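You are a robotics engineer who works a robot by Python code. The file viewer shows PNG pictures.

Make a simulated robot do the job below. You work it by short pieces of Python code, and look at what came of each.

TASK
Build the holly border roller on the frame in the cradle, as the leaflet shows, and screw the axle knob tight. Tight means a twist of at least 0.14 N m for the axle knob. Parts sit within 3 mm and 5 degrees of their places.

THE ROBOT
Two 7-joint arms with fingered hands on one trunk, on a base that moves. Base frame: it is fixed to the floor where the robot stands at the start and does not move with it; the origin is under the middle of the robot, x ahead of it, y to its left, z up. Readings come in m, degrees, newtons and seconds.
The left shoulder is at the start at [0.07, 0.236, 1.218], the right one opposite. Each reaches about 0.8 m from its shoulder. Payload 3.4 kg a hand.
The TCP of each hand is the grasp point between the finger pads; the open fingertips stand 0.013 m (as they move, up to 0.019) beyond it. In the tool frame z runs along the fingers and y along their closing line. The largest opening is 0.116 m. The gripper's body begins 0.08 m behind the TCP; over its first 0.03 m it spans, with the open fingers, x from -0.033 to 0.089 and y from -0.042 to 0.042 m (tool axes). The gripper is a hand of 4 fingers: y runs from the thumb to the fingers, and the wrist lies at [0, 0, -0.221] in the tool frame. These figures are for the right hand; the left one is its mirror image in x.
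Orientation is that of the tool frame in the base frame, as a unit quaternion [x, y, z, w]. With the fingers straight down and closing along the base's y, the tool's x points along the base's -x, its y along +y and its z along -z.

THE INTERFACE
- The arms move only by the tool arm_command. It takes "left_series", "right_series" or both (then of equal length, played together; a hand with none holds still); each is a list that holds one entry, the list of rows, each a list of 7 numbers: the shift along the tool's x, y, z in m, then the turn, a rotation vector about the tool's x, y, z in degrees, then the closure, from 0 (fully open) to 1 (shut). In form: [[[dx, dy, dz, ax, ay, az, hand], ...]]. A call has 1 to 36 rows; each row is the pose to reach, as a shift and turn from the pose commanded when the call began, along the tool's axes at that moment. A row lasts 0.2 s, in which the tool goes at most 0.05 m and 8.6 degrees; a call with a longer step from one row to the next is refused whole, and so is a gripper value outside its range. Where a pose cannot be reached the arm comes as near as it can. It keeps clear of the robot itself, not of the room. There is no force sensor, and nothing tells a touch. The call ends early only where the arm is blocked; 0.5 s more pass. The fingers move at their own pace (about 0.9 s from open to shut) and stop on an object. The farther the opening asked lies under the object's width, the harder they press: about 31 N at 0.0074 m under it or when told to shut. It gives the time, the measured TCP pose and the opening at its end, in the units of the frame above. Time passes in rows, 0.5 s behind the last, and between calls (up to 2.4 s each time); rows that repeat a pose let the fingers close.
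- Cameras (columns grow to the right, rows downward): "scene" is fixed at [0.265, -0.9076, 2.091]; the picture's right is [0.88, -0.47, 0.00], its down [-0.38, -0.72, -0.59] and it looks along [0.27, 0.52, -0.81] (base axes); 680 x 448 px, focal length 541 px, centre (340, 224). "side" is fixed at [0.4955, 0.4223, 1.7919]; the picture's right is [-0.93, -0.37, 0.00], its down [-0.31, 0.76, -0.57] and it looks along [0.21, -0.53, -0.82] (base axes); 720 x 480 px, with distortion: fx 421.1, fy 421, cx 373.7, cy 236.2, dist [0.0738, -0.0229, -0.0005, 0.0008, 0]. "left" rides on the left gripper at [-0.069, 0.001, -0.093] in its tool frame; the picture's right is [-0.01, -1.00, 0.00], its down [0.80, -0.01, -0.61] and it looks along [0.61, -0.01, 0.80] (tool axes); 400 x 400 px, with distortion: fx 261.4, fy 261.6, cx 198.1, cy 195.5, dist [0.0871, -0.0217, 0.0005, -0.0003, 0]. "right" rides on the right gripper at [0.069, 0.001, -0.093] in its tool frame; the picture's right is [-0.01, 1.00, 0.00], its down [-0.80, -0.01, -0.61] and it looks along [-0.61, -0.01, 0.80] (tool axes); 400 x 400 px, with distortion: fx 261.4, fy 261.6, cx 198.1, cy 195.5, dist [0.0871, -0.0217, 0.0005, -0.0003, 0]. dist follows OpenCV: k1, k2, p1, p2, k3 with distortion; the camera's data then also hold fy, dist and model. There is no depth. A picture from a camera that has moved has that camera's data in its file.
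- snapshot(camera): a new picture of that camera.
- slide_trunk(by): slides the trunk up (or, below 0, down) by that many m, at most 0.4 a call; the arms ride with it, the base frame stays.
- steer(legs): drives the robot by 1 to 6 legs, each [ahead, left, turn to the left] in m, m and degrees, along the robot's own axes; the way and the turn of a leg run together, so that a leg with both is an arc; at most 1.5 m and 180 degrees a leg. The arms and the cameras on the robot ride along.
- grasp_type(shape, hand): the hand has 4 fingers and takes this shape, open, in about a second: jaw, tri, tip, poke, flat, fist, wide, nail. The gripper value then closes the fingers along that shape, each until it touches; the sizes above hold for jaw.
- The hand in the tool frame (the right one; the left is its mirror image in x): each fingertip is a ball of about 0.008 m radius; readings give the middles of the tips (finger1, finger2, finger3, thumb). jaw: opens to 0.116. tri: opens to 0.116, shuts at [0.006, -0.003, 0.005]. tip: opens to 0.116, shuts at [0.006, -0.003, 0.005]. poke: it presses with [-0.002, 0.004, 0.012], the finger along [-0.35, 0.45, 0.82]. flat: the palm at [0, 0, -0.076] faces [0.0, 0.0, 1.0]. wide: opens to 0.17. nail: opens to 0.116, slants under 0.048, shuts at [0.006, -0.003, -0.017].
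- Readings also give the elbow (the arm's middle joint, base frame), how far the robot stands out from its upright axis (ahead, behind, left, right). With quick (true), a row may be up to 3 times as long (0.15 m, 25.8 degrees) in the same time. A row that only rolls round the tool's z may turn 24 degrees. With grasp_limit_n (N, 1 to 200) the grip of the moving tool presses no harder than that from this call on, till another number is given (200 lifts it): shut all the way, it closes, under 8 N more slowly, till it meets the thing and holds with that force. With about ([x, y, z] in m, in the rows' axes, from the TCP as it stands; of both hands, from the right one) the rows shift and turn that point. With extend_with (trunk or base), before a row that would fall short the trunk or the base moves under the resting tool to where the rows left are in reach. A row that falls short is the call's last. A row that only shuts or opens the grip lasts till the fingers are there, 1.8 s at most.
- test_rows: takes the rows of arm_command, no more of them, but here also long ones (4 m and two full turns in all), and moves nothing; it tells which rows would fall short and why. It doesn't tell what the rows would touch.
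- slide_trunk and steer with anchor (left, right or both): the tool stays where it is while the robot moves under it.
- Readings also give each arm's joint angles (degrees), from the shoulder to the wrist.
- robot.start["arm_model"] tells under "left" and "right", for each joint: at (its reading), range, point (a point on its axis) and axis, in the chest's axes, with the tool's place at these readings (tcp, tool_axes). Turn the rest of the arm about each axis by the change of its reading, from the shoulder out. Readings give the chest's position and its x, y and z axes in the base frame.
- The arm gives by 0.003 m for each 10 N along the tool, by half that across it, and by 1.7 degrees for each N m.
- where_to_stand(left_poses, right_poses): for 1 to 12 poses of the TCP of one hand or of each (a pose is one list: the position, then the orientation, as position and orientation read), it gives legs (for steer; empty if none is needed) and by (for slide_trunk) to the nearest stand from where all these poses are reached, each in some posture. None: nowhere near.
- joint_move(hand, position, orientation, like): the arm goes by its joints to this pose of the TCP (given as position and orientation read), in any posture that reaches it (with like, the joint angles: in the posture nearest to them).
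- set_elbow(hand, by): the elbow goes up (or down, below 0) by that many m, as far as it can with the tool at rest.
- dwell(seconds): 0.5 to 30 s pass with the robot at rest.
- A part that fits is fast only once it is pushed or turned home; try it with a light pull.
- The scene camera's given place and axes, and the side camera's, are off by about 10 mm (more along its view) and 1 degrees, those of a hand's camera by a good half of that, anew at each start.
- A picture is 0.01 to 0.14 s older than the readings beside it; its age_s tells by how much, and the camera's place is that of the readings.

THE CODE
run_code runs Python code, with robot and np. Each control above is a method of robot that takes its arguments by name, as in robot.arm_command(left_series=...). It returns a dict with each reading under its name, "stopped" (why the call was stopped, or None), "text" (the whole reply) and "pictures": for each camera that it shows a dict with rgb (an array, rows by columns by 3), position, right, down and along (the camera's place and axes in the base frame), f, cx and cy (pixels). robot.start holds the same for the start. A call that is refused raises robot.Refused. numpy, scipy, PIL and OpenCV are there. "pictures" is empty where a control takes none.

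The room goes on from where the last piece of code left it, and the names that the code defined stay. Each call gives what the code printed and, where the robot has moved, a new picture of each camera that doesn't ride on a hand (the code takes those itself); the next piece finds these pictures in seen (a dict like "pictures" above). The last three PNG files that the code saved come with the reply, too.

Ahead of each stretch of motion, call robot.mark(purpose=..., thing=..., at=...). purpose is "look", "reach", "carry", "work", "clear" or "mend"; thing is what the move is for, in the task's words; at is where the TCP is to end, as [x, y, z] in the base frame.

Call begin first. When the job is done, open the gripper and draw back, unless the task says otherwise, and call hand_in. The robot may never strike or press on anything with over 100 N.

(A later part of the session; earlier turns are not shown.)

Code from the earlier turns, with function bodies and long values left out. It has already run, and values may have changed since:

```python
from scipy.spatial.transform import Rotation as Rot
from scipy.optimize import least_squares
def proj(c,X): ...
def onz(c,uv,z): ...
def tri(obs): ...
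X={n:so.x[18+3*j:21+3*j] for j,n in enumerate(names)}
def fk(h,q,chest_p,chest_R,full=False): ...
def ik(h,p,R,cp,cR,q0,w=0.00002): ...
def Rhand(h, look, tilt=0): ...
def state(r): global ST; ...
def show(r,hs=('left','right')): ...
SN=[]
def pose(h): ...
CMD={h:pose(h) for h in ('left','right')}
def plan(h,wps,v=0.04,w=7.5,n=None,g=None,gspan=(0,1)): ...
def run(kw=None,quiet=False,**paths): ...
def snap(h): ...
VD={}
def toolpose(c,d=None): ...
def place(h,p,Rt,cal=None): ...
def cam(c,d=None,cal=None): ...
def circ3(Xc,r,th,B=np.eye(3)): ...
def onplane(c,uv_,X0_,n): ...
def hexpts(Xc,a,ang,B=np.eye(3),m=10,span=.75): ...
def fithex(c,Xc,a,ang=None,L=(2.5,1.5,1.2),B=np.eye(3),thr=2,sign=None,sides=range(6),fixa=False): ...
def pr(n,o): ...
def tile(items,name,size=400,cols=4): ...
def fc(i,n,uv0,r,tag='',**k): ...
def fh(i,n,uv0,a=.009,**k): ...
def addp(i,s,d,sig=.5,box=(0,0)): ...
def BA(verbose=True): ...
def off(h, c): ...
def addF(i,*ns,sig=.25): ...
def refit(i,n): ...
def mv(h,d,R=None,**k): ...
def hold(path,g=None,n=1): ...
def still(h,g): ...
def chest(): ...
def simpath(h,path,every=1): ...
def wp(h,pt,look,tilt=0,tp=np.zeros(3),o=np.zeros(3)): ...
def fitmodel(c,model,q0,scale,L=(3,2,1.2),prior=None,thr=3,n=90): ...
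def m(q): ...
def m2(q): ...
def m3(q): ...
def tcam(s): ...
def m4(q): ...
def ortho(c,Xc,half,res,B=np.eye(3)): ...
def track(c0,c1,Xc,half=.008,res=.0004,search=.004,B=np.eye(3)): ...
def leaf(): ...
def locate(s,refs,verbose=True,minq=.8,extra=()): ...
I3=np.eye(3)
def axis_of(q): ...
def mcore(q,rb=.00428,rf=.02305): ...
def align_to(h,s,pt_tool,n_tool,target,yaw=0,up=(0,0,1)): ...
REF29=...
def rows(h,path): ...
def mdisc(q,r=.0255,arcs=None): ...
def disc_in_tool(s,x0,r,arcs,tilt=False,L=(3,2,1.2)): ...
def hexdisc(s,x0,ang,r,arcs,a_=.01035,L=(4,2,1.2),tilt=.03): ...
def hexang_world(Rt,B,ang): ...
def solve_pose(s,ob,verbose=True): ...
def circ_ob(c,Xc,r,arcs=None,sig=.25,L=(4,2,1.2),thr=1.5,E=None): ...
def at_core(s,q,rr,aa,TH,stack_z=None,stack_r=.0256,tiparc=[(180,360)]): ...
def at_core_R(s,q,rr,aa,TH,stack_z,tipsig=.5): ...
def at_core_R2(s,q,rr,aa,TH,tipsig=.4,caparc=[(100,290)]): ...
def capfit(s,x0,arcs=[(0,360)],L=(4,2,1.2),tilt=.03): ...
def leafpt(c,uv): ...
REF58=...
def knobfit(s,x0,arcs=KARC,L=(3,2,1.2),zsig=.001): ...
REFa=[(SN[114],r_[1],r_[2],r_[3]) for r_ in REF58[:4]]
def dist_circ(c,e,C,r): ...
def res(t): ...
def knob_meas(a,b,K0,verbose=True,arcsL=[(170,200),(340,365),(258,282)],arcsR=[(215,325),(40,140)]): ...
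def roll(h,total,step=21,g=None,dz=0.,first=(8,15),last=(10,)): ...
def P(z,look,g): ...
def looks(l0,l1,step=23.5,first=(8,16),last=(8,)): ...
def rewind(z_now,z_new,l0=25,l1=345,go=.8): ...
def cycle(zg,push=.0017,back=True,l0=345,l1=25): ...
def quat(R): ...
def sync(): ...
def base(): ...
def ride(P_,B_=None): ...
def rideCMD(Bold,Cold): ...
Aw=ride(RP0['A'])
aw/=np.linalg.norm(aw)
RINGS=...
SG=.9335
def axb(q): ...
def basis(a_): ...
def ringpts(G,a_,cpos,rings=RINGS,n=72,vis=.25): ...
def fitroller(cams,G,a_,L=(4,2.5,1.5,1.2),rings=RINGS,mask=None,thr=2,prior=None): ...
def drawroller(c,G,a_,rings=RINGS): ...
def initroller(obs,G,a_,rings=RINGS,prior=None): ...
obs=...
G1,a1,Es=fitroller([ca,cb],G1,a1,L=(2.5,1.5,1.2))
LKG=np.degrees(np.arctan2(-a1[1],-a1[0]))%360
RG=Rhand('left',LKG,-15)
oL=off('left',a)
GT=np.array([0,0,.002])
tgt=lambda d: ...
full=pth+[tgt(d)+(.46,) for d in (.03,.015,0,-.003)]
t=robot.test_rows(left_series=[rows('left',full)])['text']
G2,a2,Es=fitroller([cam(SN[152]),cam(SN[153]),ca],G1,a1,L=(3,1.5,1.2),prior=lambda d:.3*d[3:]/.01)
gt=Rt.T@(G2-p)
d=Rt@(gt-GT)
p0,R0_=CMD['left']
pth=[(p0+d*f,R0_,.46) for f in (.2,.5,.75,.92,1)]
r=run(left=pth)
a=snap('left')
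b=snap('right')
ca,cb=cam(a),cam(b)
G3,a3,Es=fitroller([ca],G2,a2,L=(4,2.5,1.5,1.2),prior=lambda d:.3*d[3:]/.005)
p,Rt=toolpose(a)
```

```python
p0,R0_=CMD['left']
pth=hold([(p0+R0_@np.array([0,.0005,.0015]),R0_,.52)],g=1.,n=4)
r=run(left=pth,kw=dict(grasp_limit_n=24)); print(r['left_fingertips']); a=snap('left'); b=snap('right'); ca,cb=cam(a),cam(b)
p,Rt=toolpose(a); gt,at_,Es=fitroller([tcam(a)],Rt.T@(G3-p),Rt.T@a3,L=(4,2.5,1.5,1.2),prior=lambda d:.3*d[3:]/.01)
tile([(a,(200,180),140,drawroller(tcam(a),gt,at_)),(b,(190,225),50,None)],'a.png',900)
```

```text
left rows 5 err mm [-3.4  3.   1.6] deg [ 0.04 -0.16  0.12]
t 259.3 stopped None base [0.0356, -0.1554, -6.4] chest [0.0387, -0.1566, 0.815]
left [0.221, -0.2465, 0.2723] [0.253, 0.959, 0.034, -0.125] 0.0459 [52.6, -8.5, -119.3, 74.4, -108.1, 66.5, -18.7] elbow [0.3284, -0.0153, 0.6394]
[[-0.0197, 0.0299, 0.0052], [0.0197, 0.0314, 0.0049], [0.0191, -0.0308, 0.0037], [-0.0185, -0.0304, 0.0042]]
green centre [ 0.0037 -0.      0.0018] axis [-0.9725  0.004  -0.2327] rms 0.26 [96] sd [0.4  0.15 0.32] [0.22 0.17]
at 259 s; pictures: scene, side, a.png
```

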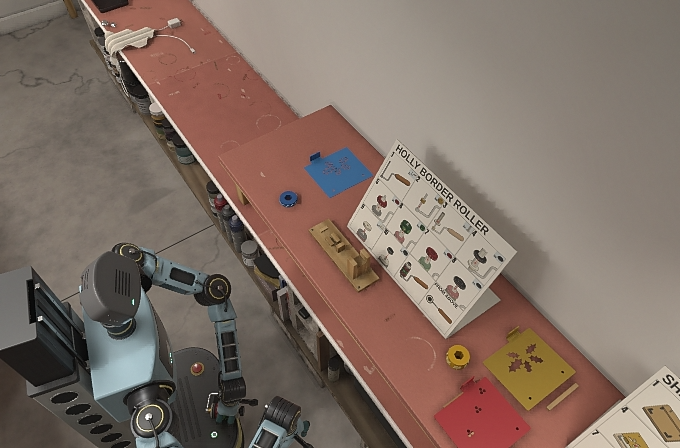

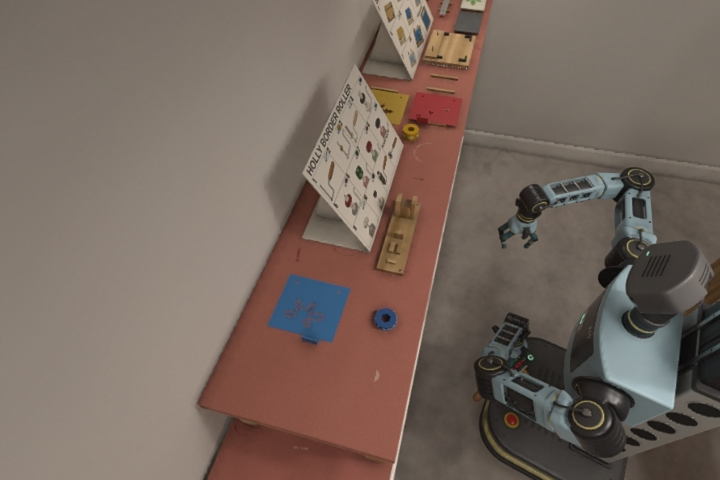

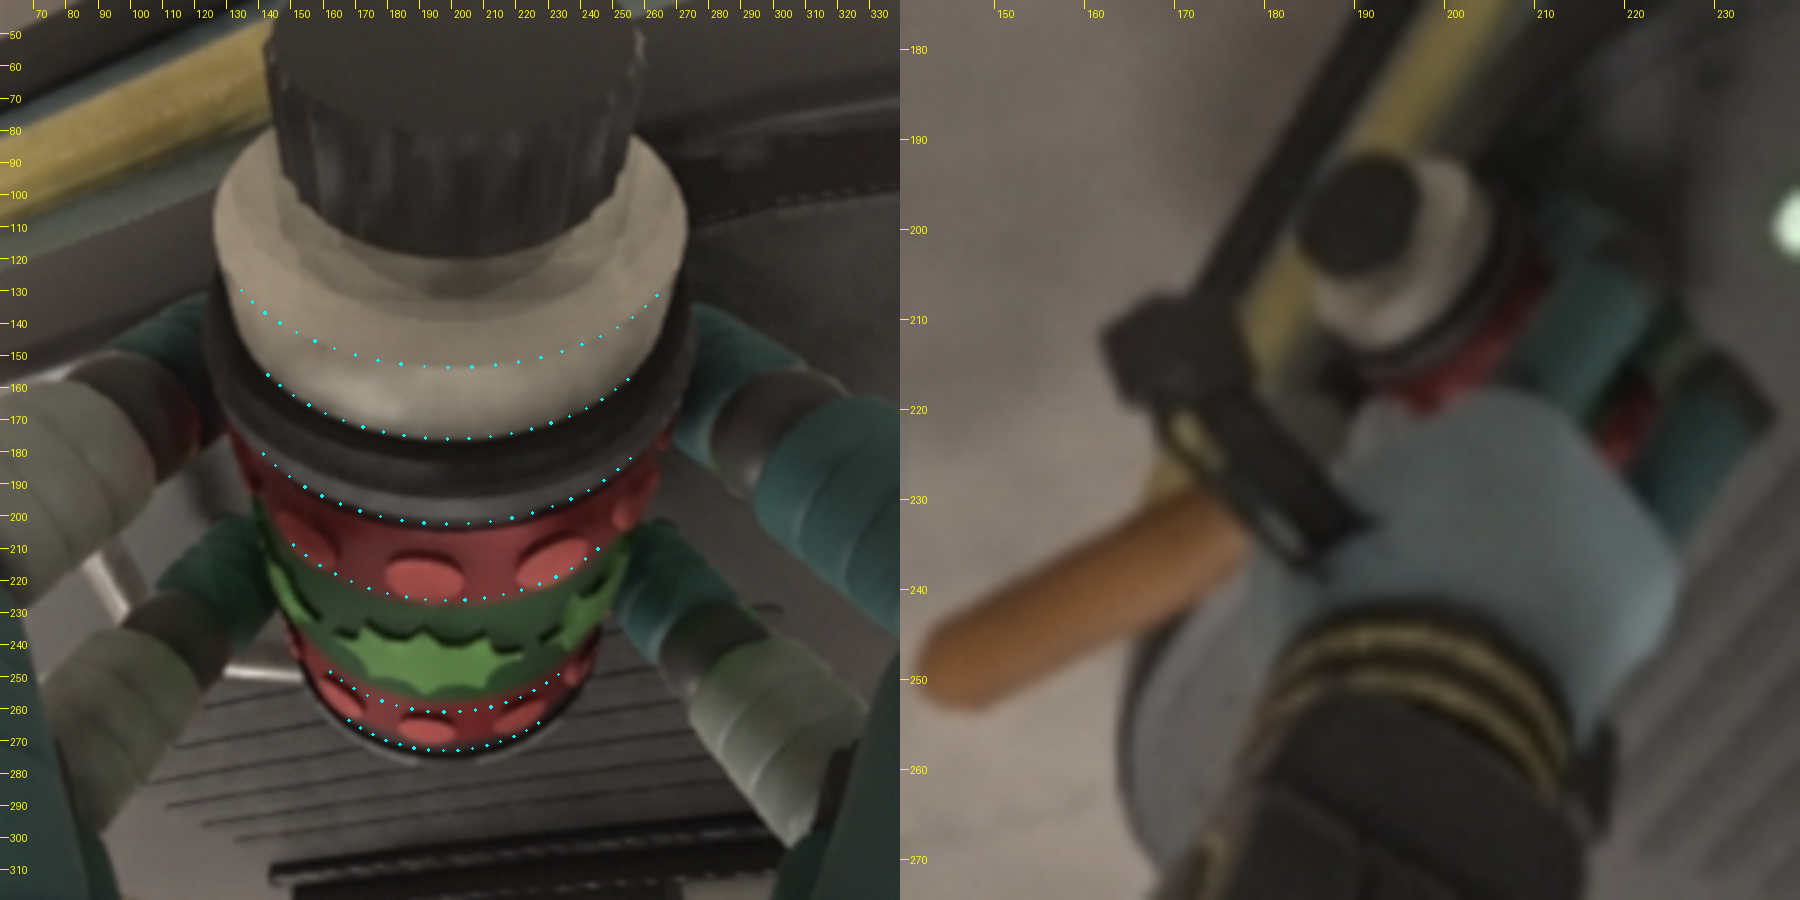

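```python
a_grip=a
p0,R0_=CMD['left']
pth=[(p0+[0,0,z],R0_,1.) for z in (.003,.008,.016,.026,.035,.04)]
r=run(left=pth); print(r['left_fingertips']); a=snap('left'); b=snap('right'); ca,cb=cam(a),cam(b)
gt,at_,Es=fitroller([tcam(a)],gt,at_,L=(4,2.5,1.5,1.2),prior=lambda d:.3*d[3:]/.01)
tile([(a,(200,200),200,drawroller(tcam(a),gt,at_)),(b,(190,235),65,None)],'a.png',900)
```

```text
left rows 6 err mm [-3.   2.8  1.4] deg [-0.   -0.26  0.01]
t 261.4 stopped None base [0.0356, -0.1554, -6.4] chest [0.0387, -0.1566, 0.815]
left [0.2214, -0.2467, 0.3121] [0.254, 0.959, 0.034, -0.124] 0.0459 [57.5, -6.3, -116.9, 83.8, -107.0, 70.3, -14.3] elbow [0.345, -0.0093, 0.6577]
[[-0.0197, 0.0299, 0.0052], [0.0197, 0.0314, 0.0049], [0.0191, -0.0308, 0.0037], [-0.0185, -0.0304, 0.0042]]
green centre [0.0038 0.0001 0.0016] axis [-0.9716 -0.0073 -0.2365] rms 0.24 [102] sd [0.41 0.11 0.34] [0.2  0.13]
at 261 s; pictures: scene, side, a.png
```

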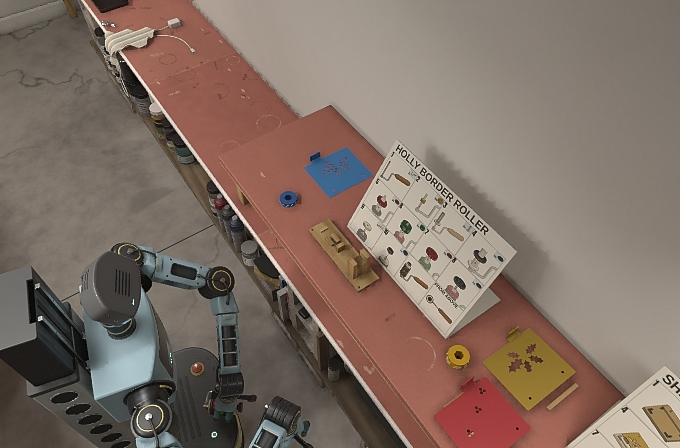

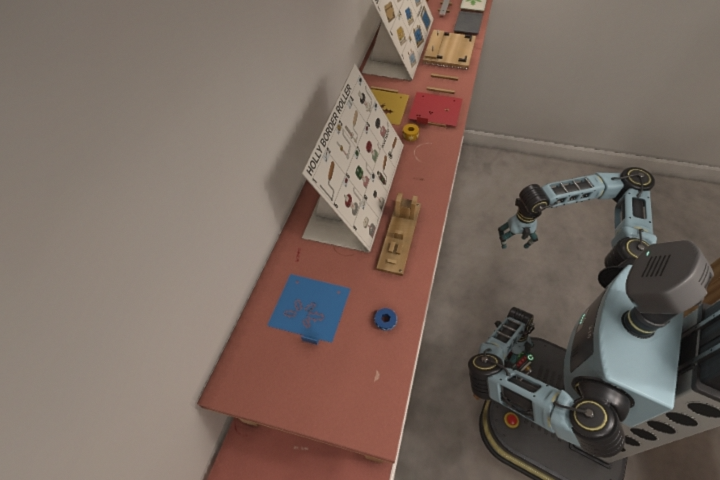

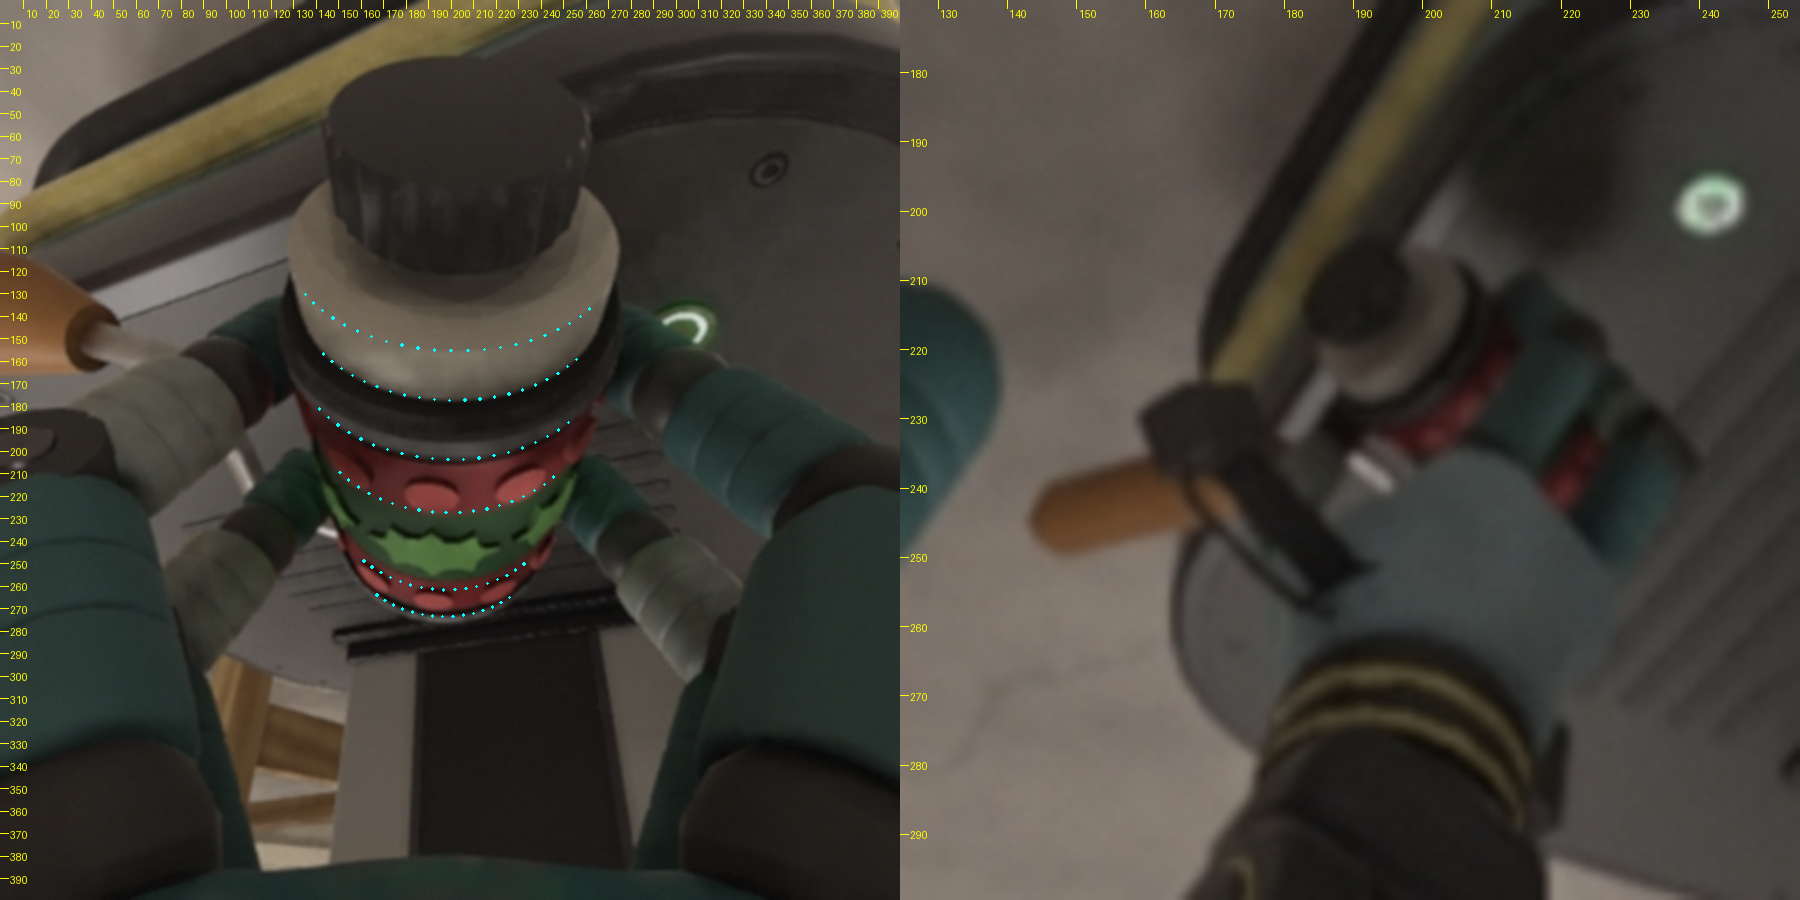

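```python
p0,R0_=CMD['left']; hw=np.cross([0,0,1.],a1); hw[2]=0; hw/=np.linalg.norm(hw); print(hw)
pth=plan('left',[(p0+hw*.03+[0,0,.06],R0_),(p0+hw*.075+[.005,0,.135],R0_),(p0+hw*.115+[.03,0,.21],R0_)],v=.018)
t=robot.test_rows(left_series=[rows('left',pth)])['text']; print(len(pth),t)
if t.startswith('every'):
    r=run(left=pth); print(r['left_fingertips']); a=snap('left'); b=snap('right'); ca,cb=cam(a),cam(b)
    gt,at_,Es=fitroller([tcam(a)],gt,at_,L=(4,2.5,1.5,1.2),prior=lambda d:.3*d[3:]/.01)
    tile([(a,(200,200),200,drawroller(tcam(a),gt,at_)),(b,(200,200),200,None)],'a.png',900)
```

```text
[0.4954 0.8687 0.    ]
15 every row is in reach
left fingertips at the last pose, as now bent (base frame): [[0.34, -0.128, 0.512], [0.308, -0.109, 0.522], [0.278, -0.163, 0.523], [0.31, -0.18, 0.513]]
left rows 15 err mm [-0.8  5.8 -0.9] deg [0.04 0.33 0.01]
t 265.0 stopped None base [0.0356, -0.1554, -6.4] chest [0.0391, -0.1561, 0.815]
left [0.3105, -0.1438, 0.5198] [0.254, 0.958, 0.033, -0.129] 0.0457 [82.9, 24.1, -98.8, 119.5, -87.0, 87.5, -17.8] elbow [0.4009, 0.1278, 0.7796]
[[-0.0197, 0.0299, 0.0052], [0.0197, 0.0314, 0.0049], [0.0191, -0.0308, 0.0037], [-0.0185, -0.0304, 0.0042]]
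green centre [0.0035 0.0001 0.0011] axis [-0.969  -0.0045 -0.2471] rms 0.24 [95] sd [0.39 0.09 0.31] [0.19 0.13]
at 265 s; pictures: scene, side, a.png
```

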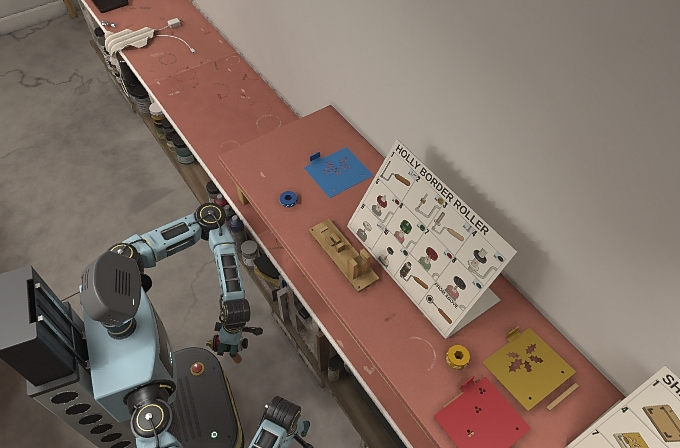

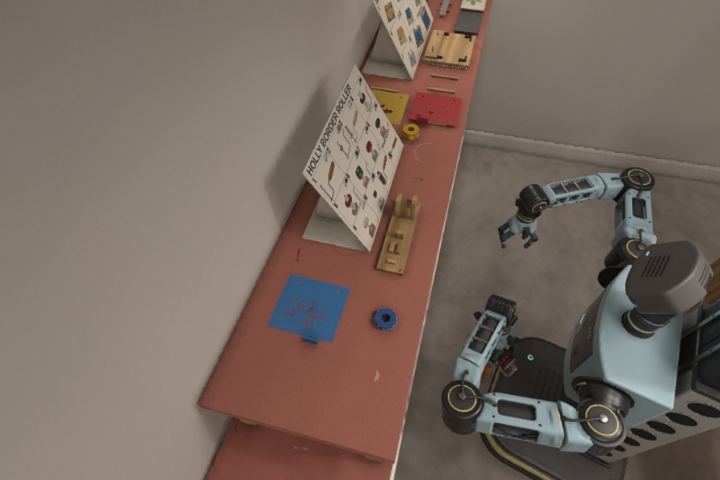

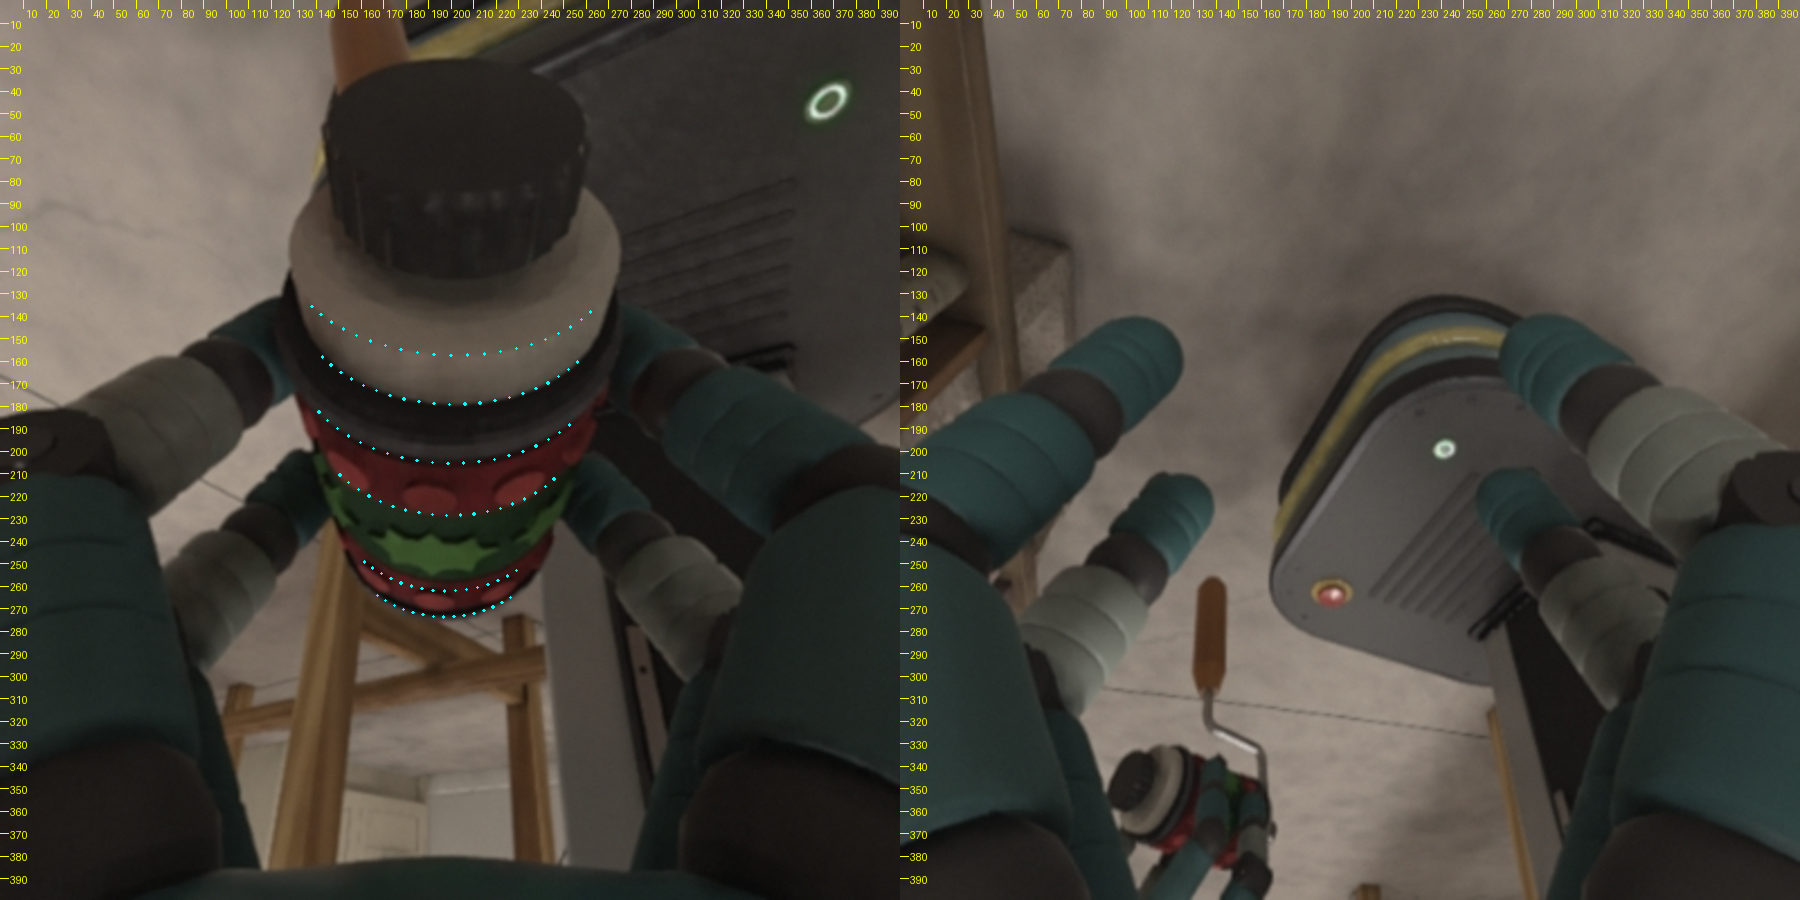

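```python
robot.mark(purpose='mend',thing='roller, back to the cradle',at=[0.665,-0.139,0.934])
r=state(robot.slide_trunk(by=0.4)); show(r)
for h in CMD: CMD[h]=(CMD[h][0]+[0,0,.4],CMD[h][1]); print(h,(pose(h)[0]-CMD[h][0])*1e3)
a=snap('left'); b=snap('right')
gt,at_,Es=fitroller([tcam(a)],gt,at_,L=(4,2.5,1.5,1.2),prior=lambda d:.3*d[3:]/.01)
tile([(SN[143],(165,140),85,None),(SN[141],(165,140),85,None)],'a.png',1000)
tile([(SN[142],(160,110),80,None),(SN[150],(185,285),75,None)],'b.png',1000)
tile([(a,(200,200),200,None),(b,(200,200),200,None)],'c.png',700)
```

```text
t 270.6 stopped None base [0.0356, -0.1554, -6.4] chest [0.0407, -0.158, 1.214]
left [0.3099, -0.147, 0.9193] [0.254, 0.958, 0.033, -0.129] 0.0457 [82.6, 23.8, -98.9, 119.4, -87.3, 87.5, -17.7] elbow [0.3994, 0.1251, 1.1745]
right [0.3523, -0.5189, 0.9979] [0.828, -0.56, 0.0, 0.0] 0.0578 [84.1, 88.2, -82.6, 130.7, -89.2, 91.2, 14.2] elbow [0.0839, -0.6722, 1.2124]
left [-1.4398  2.557  -1.4422]
right [ 2.3  1.1 -2.1]
green centre [ 0.0046 -0.      0.0021] axis [-0.9714 -0.0007 -0.2374] rms 0.22 [106] sd [0.4  0.14 0.33] [0.19 0.15]
at 271 s; pictures: scene, side, a.png, b.png, c.png
```

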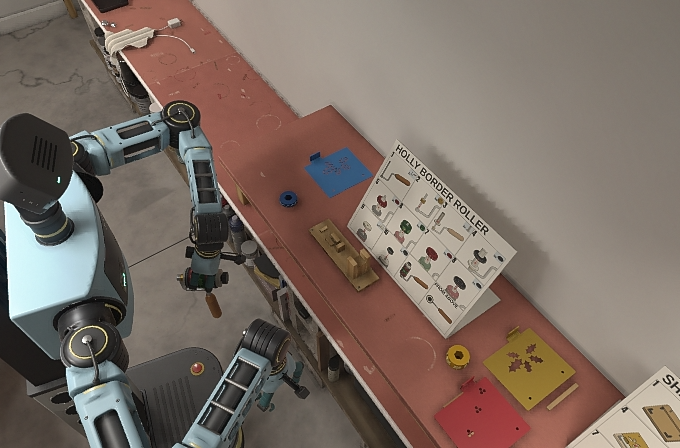

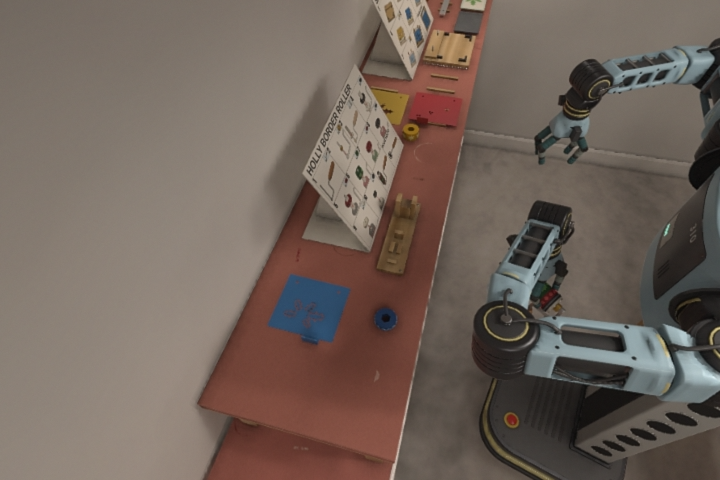

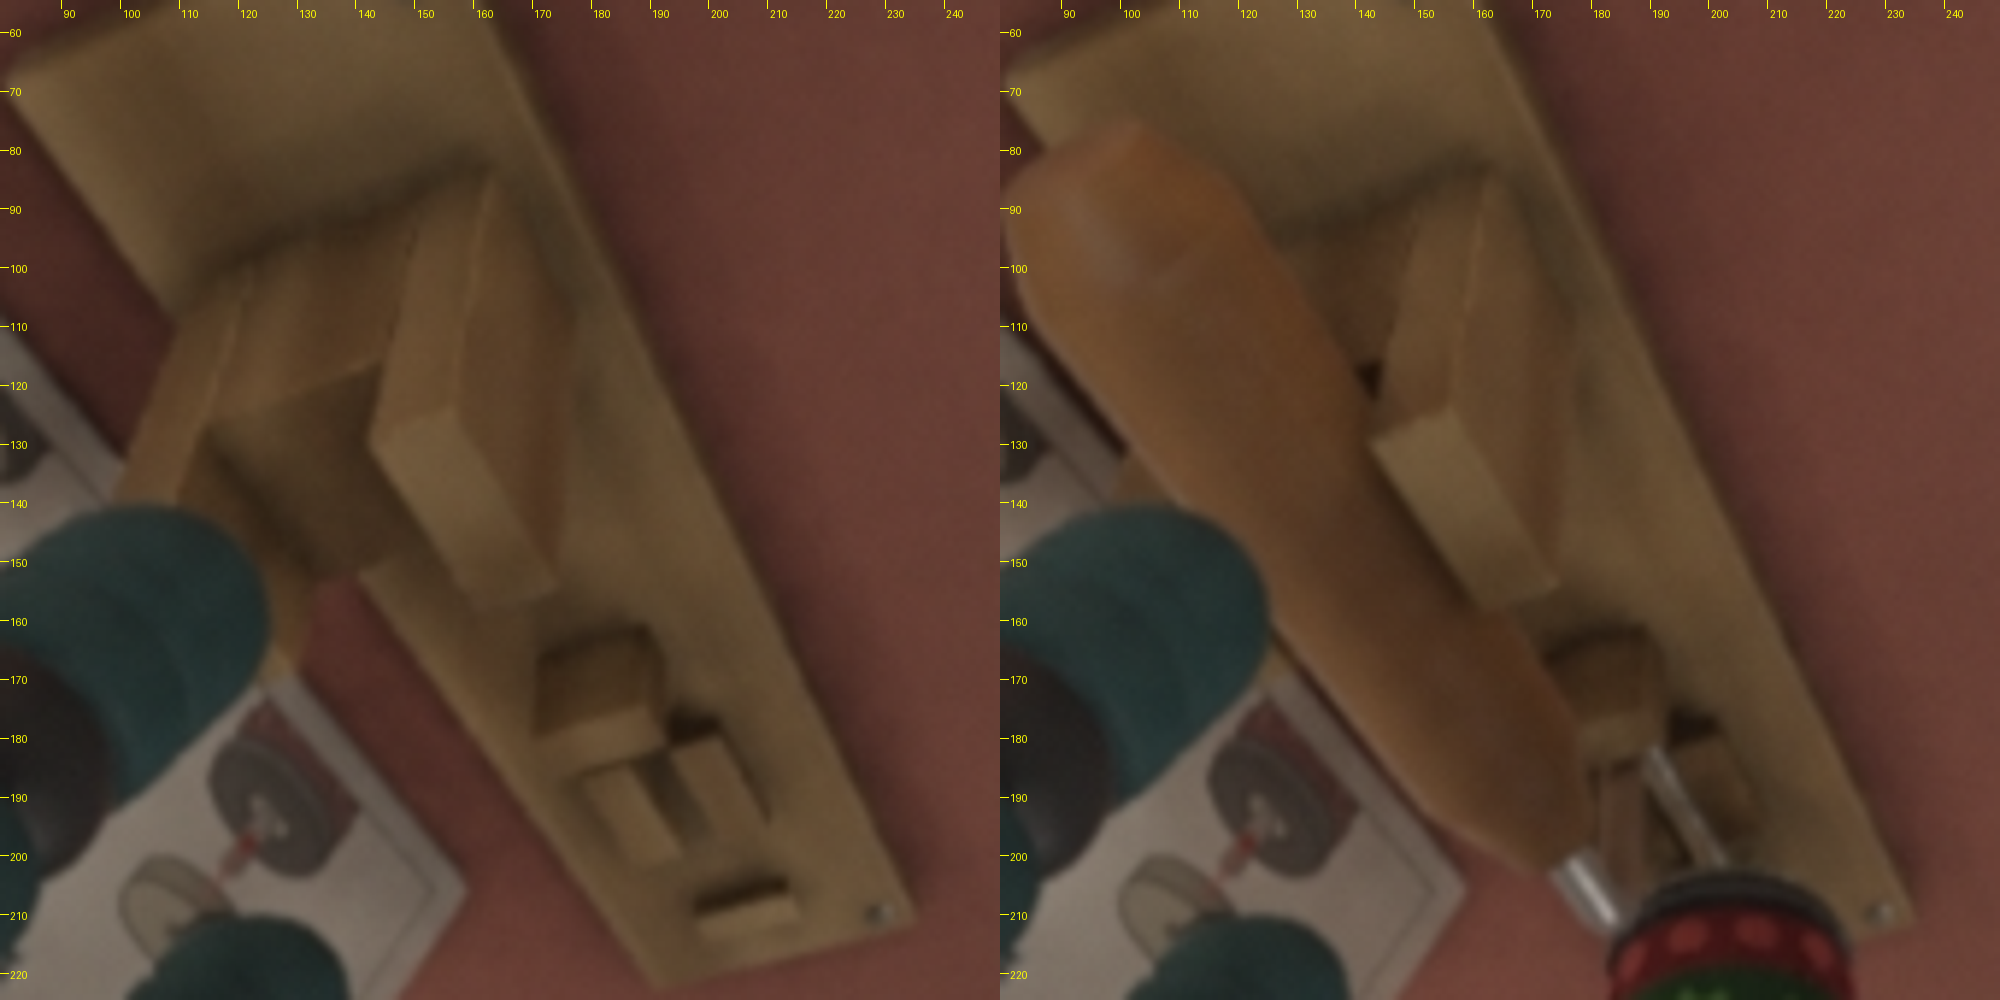

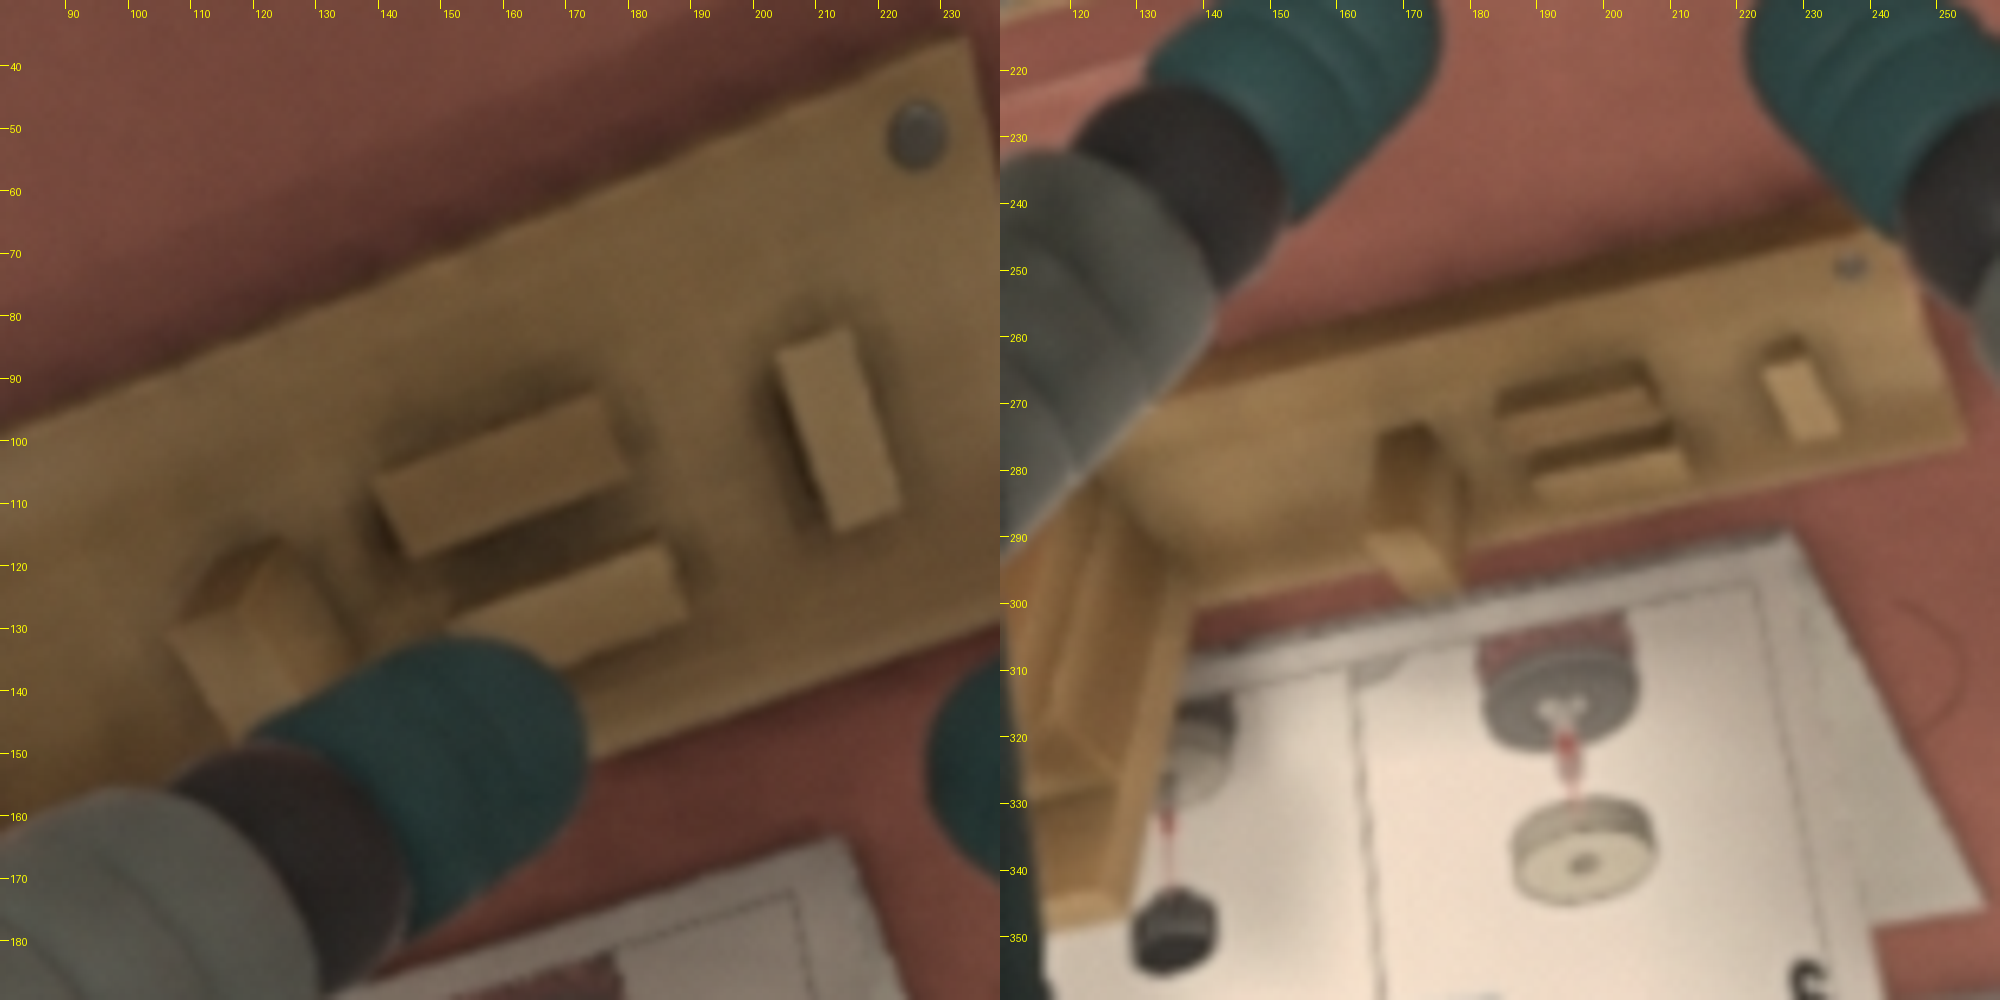

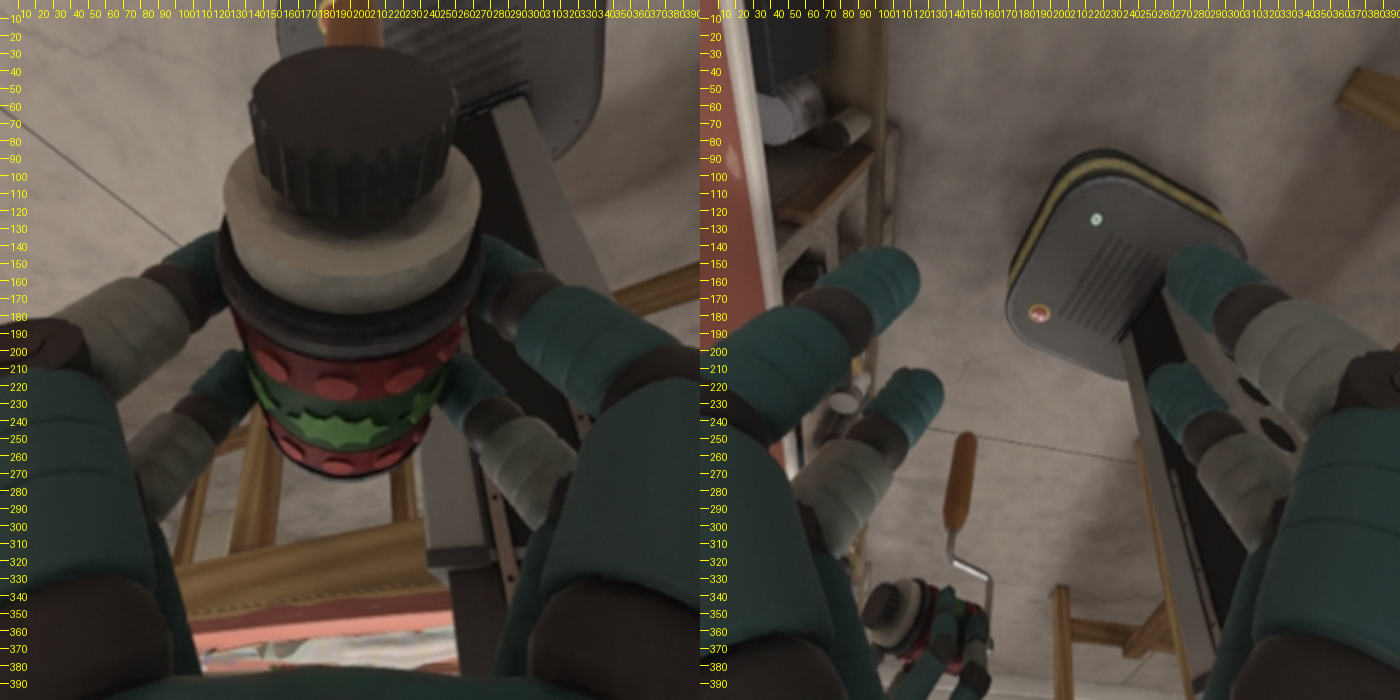

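```python
CAZ=-83.76; O=np.r_[X['tip'][:2],0]; ex=np.array([np.cos(np.radians(CAZ)),np.sin(np.radians(CAZ)),0]); ey=np.cross([0,0,1.],ex)
def cr(P_): d=np.atleast_2d(P_)-O; return (np.c_[d@ex,d@ey,d[:,2]]*1e3).round(1)
def wr(l,t,z): return O+ex*l+ey*t+np.array([0,0,z])
VD[142]=np.zeros(6); locate(SN[142],REF58[1:4]+REFa[1:]+[(SN[140],X['s1'],.006,I3)]); locate(SN[143],REF29); locate(SN[141],REF29)
cL,cR_,cF=cam(SN[142]),cam(SN[143]),cam(SN[150])
pairs=dict(end_nn=((204,85.5),(213.5,207.2)),end_np=((215.3,82),(216,210.8)),end_fn=((213.3,114.8),(197.5,210.5)),end_fp=((223.8,111),(199,214)),
 blkN_a=((139.2,106.8),(202,179.5)),blkN_b=((174.5,92.3),(210,194.5)),blkN_c=((180,105),(202,197)),blkN_d=((145.8,119.2),(193.5,182)),blkF_b=((186,116.3),(195.5,200)),blkF_c=((190,128),(188,202)),
 post_a=((106,131),(189.5,174.5)),post_b=((117.5,126),(192.8,181.5)))
for n,(u1,u2) in pairs.items(): print(n,cr(tri([(cL,u1),(cR_,u2)])))
# walls: foot on the base plate, then height along the vertical edge
def height(c,foot,uv):
    zs=np.linspace(.86,.99,1301); P_=np.c_[np.tile(foot[:2],(len(zs),1)),zs]; d=np.linalg.norm(proj(c,P_)-uv,axis=1); return P_[d.argmin()],d.min()
f1=onz(cR_,[(163.3,83.8)],.871)[0]; print('wall foot',cr(f1)); T1,d=height(cR_,f1,(156.8,123.8)); print(cr(T1),d)
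for uv in [(142.5,129.5),(174.3,153.8),(161.5,158.5),(130.5,167),(98,141)]: print('wall top',uv,cr(onz(cR_,[uv],T1[2])))
f2=onz(cR_,[(120.5,102)],.871)[0]; print('far wall inner foot',cr(f2)); T2,d=height(cR_,f2,(114.3,126.8)); print('seat',cr(T2),d)
for uv in [(144,116),(130,152.5)]: print('seat',cr(onz(cR_,[uv],T2[2])))
print('plate',cr(onz(cR_,[(80.5,68),(235,210),(191.5,222.5)],.871)))
c=cam(SN[141])
for z in (.935,.94,.945): print('handle',z,cr(onz(c,[(81,95),(118,87),(128,166),(160,150),(175.5,201.5),(183,211)],z)))
```

```text
locate 6 of 7 [ 0.46 -1.25  0.36] [ 0.01 -0.01 -0.05] res [[-0.94, 0.16], [0.17, 0.27], [0.12, -0.24], [0.25, 0.31], [-0.02, -0.12], [-1.36, -0.57]]
locate 8 of 11 [ 0.59 -0.44 -0.42] [ 0.02 -0.   -0.  ] res [[-0.12, -0.08], [0.03, -0.07], [0.04, 0.12], [-0.08, 0.04], [-0.03, 0.08], [0.04, -0.04], [0.09, 0.09], [-0.06, -0.14]]
locate 8 of 11 [ 0.57 -0.41 -0.3 ] [0.02 0.01 0.01] res [[-0.16, -0.06], [0.17, 0.06], [-0.07, 0.05], [0.06, 0.03], [-0.06, 0.06], [-0.01, -0.07], [0.11, 0.1], [-0.07, -0.19]]
end_nn [[ -9.2 -11.6 878.2]]
end_np [[-18.3 -11.4 877.9]]
end_fn [[ -8.8  12.3 877.2]]
end_fp [[-17.9  13.3 876.2]]
blkN_a [[ 45.7 -15.4 878.6]]
blkN_b [[ 14.6 -14.9 876.4]]
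blkN_c [[ 14.4  -4.  876.6]]
blkN_d [[ 45.6  -4.3 878.5]]
blkF_b [[ 13.1   5.9 877.6]]
blkF_c [[ 13.7  16.4 878. ]]
post_a [[ 73.8 -11.5 895.9]]
post_b [[ 63.  -11.5 896.3]]
wall foot [[162.9 -25.  871. ]]
[[162.9 -25.  934.5]] 0.11107947513745162
wall top (142.5, 129.5) [[162.6 -12.7 934.5]]
wall top (174.3, 153.8) [[132.9 -24.7 934.5]]
wall top (161.5, 158.5) [[132.5 -12.7 934.5]]
wall top (130.5, 167) [[134.1  16.3 934.5]]
wall top (98, 141) [[166.3  24.5 934.5]]
far wall inner foot [[162.5  20.4 871. ]]
seat [[162.5  20.4 910.7]] 2.617374999410519
seat [[160.7  -9.4 910.7]]
seat [[133.   22.1 910.7]]
plate [[200.   33.8 871. ]
 [-35.1 -34.8 871. ]
 [-38.6  33.7 871. ]]
handle 0.935 [[200.5  10.7 935. ]
 [196.2 -15.2 935. ]
 [136.1  17.2 935. ]
 [140.9 -16.1 935. ]
 [ 78.9  -0.  935. ]
 [ 62.4  -0.7 935. ]]
handle 0.94 [[202.    7.7 940. ]
 [197.9 -17.5 940. ]
 [139.5  14.  940. ]
 [144.2 -18.3 940. ]
 [ 84.   -2.7 940. ]
 [ 68.   -3.4 940. ]]
handle 0.945 [[203.5   4.6 945. ]
 [199.5 -19.7 945. ]
 [142.9  10.8 945. ]
 [147.5 -20.6 945. ]
 [ 89.   -5.5 945. ]
 [ 73.5  -6.1 945. ]]
at 271 s; pictures: none, as the robot has not moved
```

```python
ez=np.array([0,0,1.])
GTL=np.array([.004,0,.0016]); ATL=np.array([-.971,-.002,-.239]); ATL/=np.linalg.norm(ATL)
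def rollerpose(G,lam,az=CAZ,side=0,o=np.zeros(3)):
    e1=np.array([np.cos(np.radians(az)),np.sin(np.radians(az)),0]); e2=np.cross(ez,e1)
    a_=ez*np.cos(np.radians(lam))+e1*np.sin(np.radians(lam)); F=np.c_[a_,e2,np.cross(a_,e2)]
    y=np.array([0,1.,0]); y-=ATL*(y@ATL); y/=np.linalg.norm(y); T=np.c_[ATL,y,np.cross(ATL,y)]
    R=Rot.from_rotvec(e1*np.radians(side)).as_matrix()@F@T.T
    return (np.array(G,float)-R@GTL-o,R)
bp,bR=base(); DRV=bR@np.array([.222,0,0]); print(DRV)
G_hi=wr(-.05,0,1.12)
pthL=plan('left',[rollerpose([.36,-.125,1.01],85,-50),rollerpose([.415,-.085,1.09],68,-74),rollerpose(G_hi-DRV,50)],v=.025,w=5)
RW=wp('right',wr(.325,0,1.03),96.2,-10)
pthR=plan('right',[(RW[0]-DRV,RW[1])],n=len(pthL),g=.62)
print(len(pthL),robot.test_rows(left_series=[rows('left',pthL)],right_series=[rows('right',pthR)])['text'])
simpath('left',pthL,4); simpath('right',pthR,8)
cp,cR=chest(); q0=np.array(ST['left_joint angles'],float)
for p_,R_,g in pthL: q0,e_=ik('left',p_,R_,cp,cR,q0)
for lam,l,z in [(50,-.05,1.12),(40,-.035,1.09),(30,-.022,1.055),(20,-.01,1.02),(12,-.003,.995),(6,0,.965),(0,0,.9335)]:
    p_,R_=rollerpose(wr(l,0,z),lam); q0,e_=ik('left',p_,R_,cp+DRV,cR,q0); pts=fk('left',q0,cp+DRV,cR,True)[2]
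    hh=ex*np.cos(np.radians(lam))-ez*np.sin(np.radians(lam))
    print(lam,q0.round(0),round(e_,4),'elbow',pts[3].round(3),'wrist',pts[5].round(3),'handle end',cr(wr(l,0,z)+hh*.2),'at .148',cr(wr(l,0,z)+hh*.148))
```

```text
[ 0.2206 -0.0247  0.    ]
16 every row is in reach
left fingertips at the last pose, as now bent (base frame): [[0.469, -0.079, 1.126], [0.467, -0.044, 1.11], [0.406, -0.051, 1.111], [0.41, -0.085, 1.127]]
right fingertips at the last pose, as now bent (base frame): [[0.445, -0.459, 1.022], [0.441, -0.422, 1.027], [0.515, -0.414, 1.028], [0.519, -0.451, 1.021]]
0 [ 84.  24. -97. 119. -86.  89. -20.] 0.0 elbow [0.401 0.124 1.182] wrist [ 0.364 -0.176  1.147]
4 [ 90.  30. -87. 121. -82.  98. -42.] 0.0 elbow [0.397 0.151 1.218] wrist [ 0.385 -0.154  1.23 ]
8 [ 95.  42. -80. 125. -79.  96. -65.] 0.0 elbow [0.371 0.206 1.239] wrist [ 0.399 -0.093  1.29 ]
12 [ 96.  56. -75. 126. -75.  88. -90.] 0.0 elbow [0.329 0.261 1.24 ] wrist [ 0.416 -0.02   1.321]
15 [  95.   66.  -73.  126.  -69.   80. -105.] 0.0 elbow [0.297 0.29  1.234] wrist [0.428 0.029 1.322]
0 [ 84.  87. -82. 130. -89.  92.  15.] 0.0 elbow [ 0.093 -0.675  1.213] wrist [ 0.354 -0.519  1.222]
8 [ 86.  70. -81. 115. -84.  92.  25.] 0.0 elbow [ 0.171 -0.659  1.209] wrist [ 0.427 -0.495  1.237]
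15 [ 87.  58. -80. 101. -82.  92.  31.] 0.0 elbow [ 0.225 -0.634  1.209] wrist [ 0.483 -0.476  1.248]
50 [  95.   66.  -73.  126.  -69.   80. -105.] 0.0 elbow [0.518 0.265 1.234] wrist [0.649 0.005 1.322] handle end [[ 78.6  -0.  966.8]] at .148 [[  45.1   -0.  1006.6]]
40 [  90.   72.  -78.  130.  -70.   65. -111.] 0.0 elbow [0.494 0.282 1.22 ] wrist [0.647 0.023 1.272] handle end [[118.2  -0.  961.4]] at .148 [[ 78.4   0.  994.9]]
30 [  83.   77.  -83.  131.  -70.   49. -120.] 0.0 elbow [0.474 0.292 1.207] wrist [0.645 0.04  1.212] handle end [[151.2   0.  955. ]] at .148 [[106.2   0.  981. ]]
20 [  76.   78.  -89.  130.  -63.   35. -137.] 0.0 elbow [0.465 0.295 1.194] wrist [0.644 0.053 1.147] handle end [[177.9   0.  951.6]] at .148 [[129.1   0.  969.4]]
12 [  67.   77.  -90.  126.  -47.   27. -160.] 0.0 elbow [0.465 0.294 1.18 ] wrist [0.643 0.061 1.096] handle end [[192.6  -0.  953.4]] at .148 [[141.8   0.  964.2]]
6 [  27.   71.  -55.  121.  -46.   30. -171.] 0.0001 elbow [0.447 0.288 1.125] wrist [0.642 0.068 1.044] handle end [[198.9  -0.  944.1]] at .148 [[147.2  -0.  949.5]]
0 [  -4.   50.  -21.  114.  -63.   47. -171.] 0.0 elbow [0.39  0.244 1.028] wrist [0.641 0.075 0.991] handle end [[200.    0.  933.5]] at .148 [[148.   -0.  933.5]]
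at 271 s; pictures: scene, side
```

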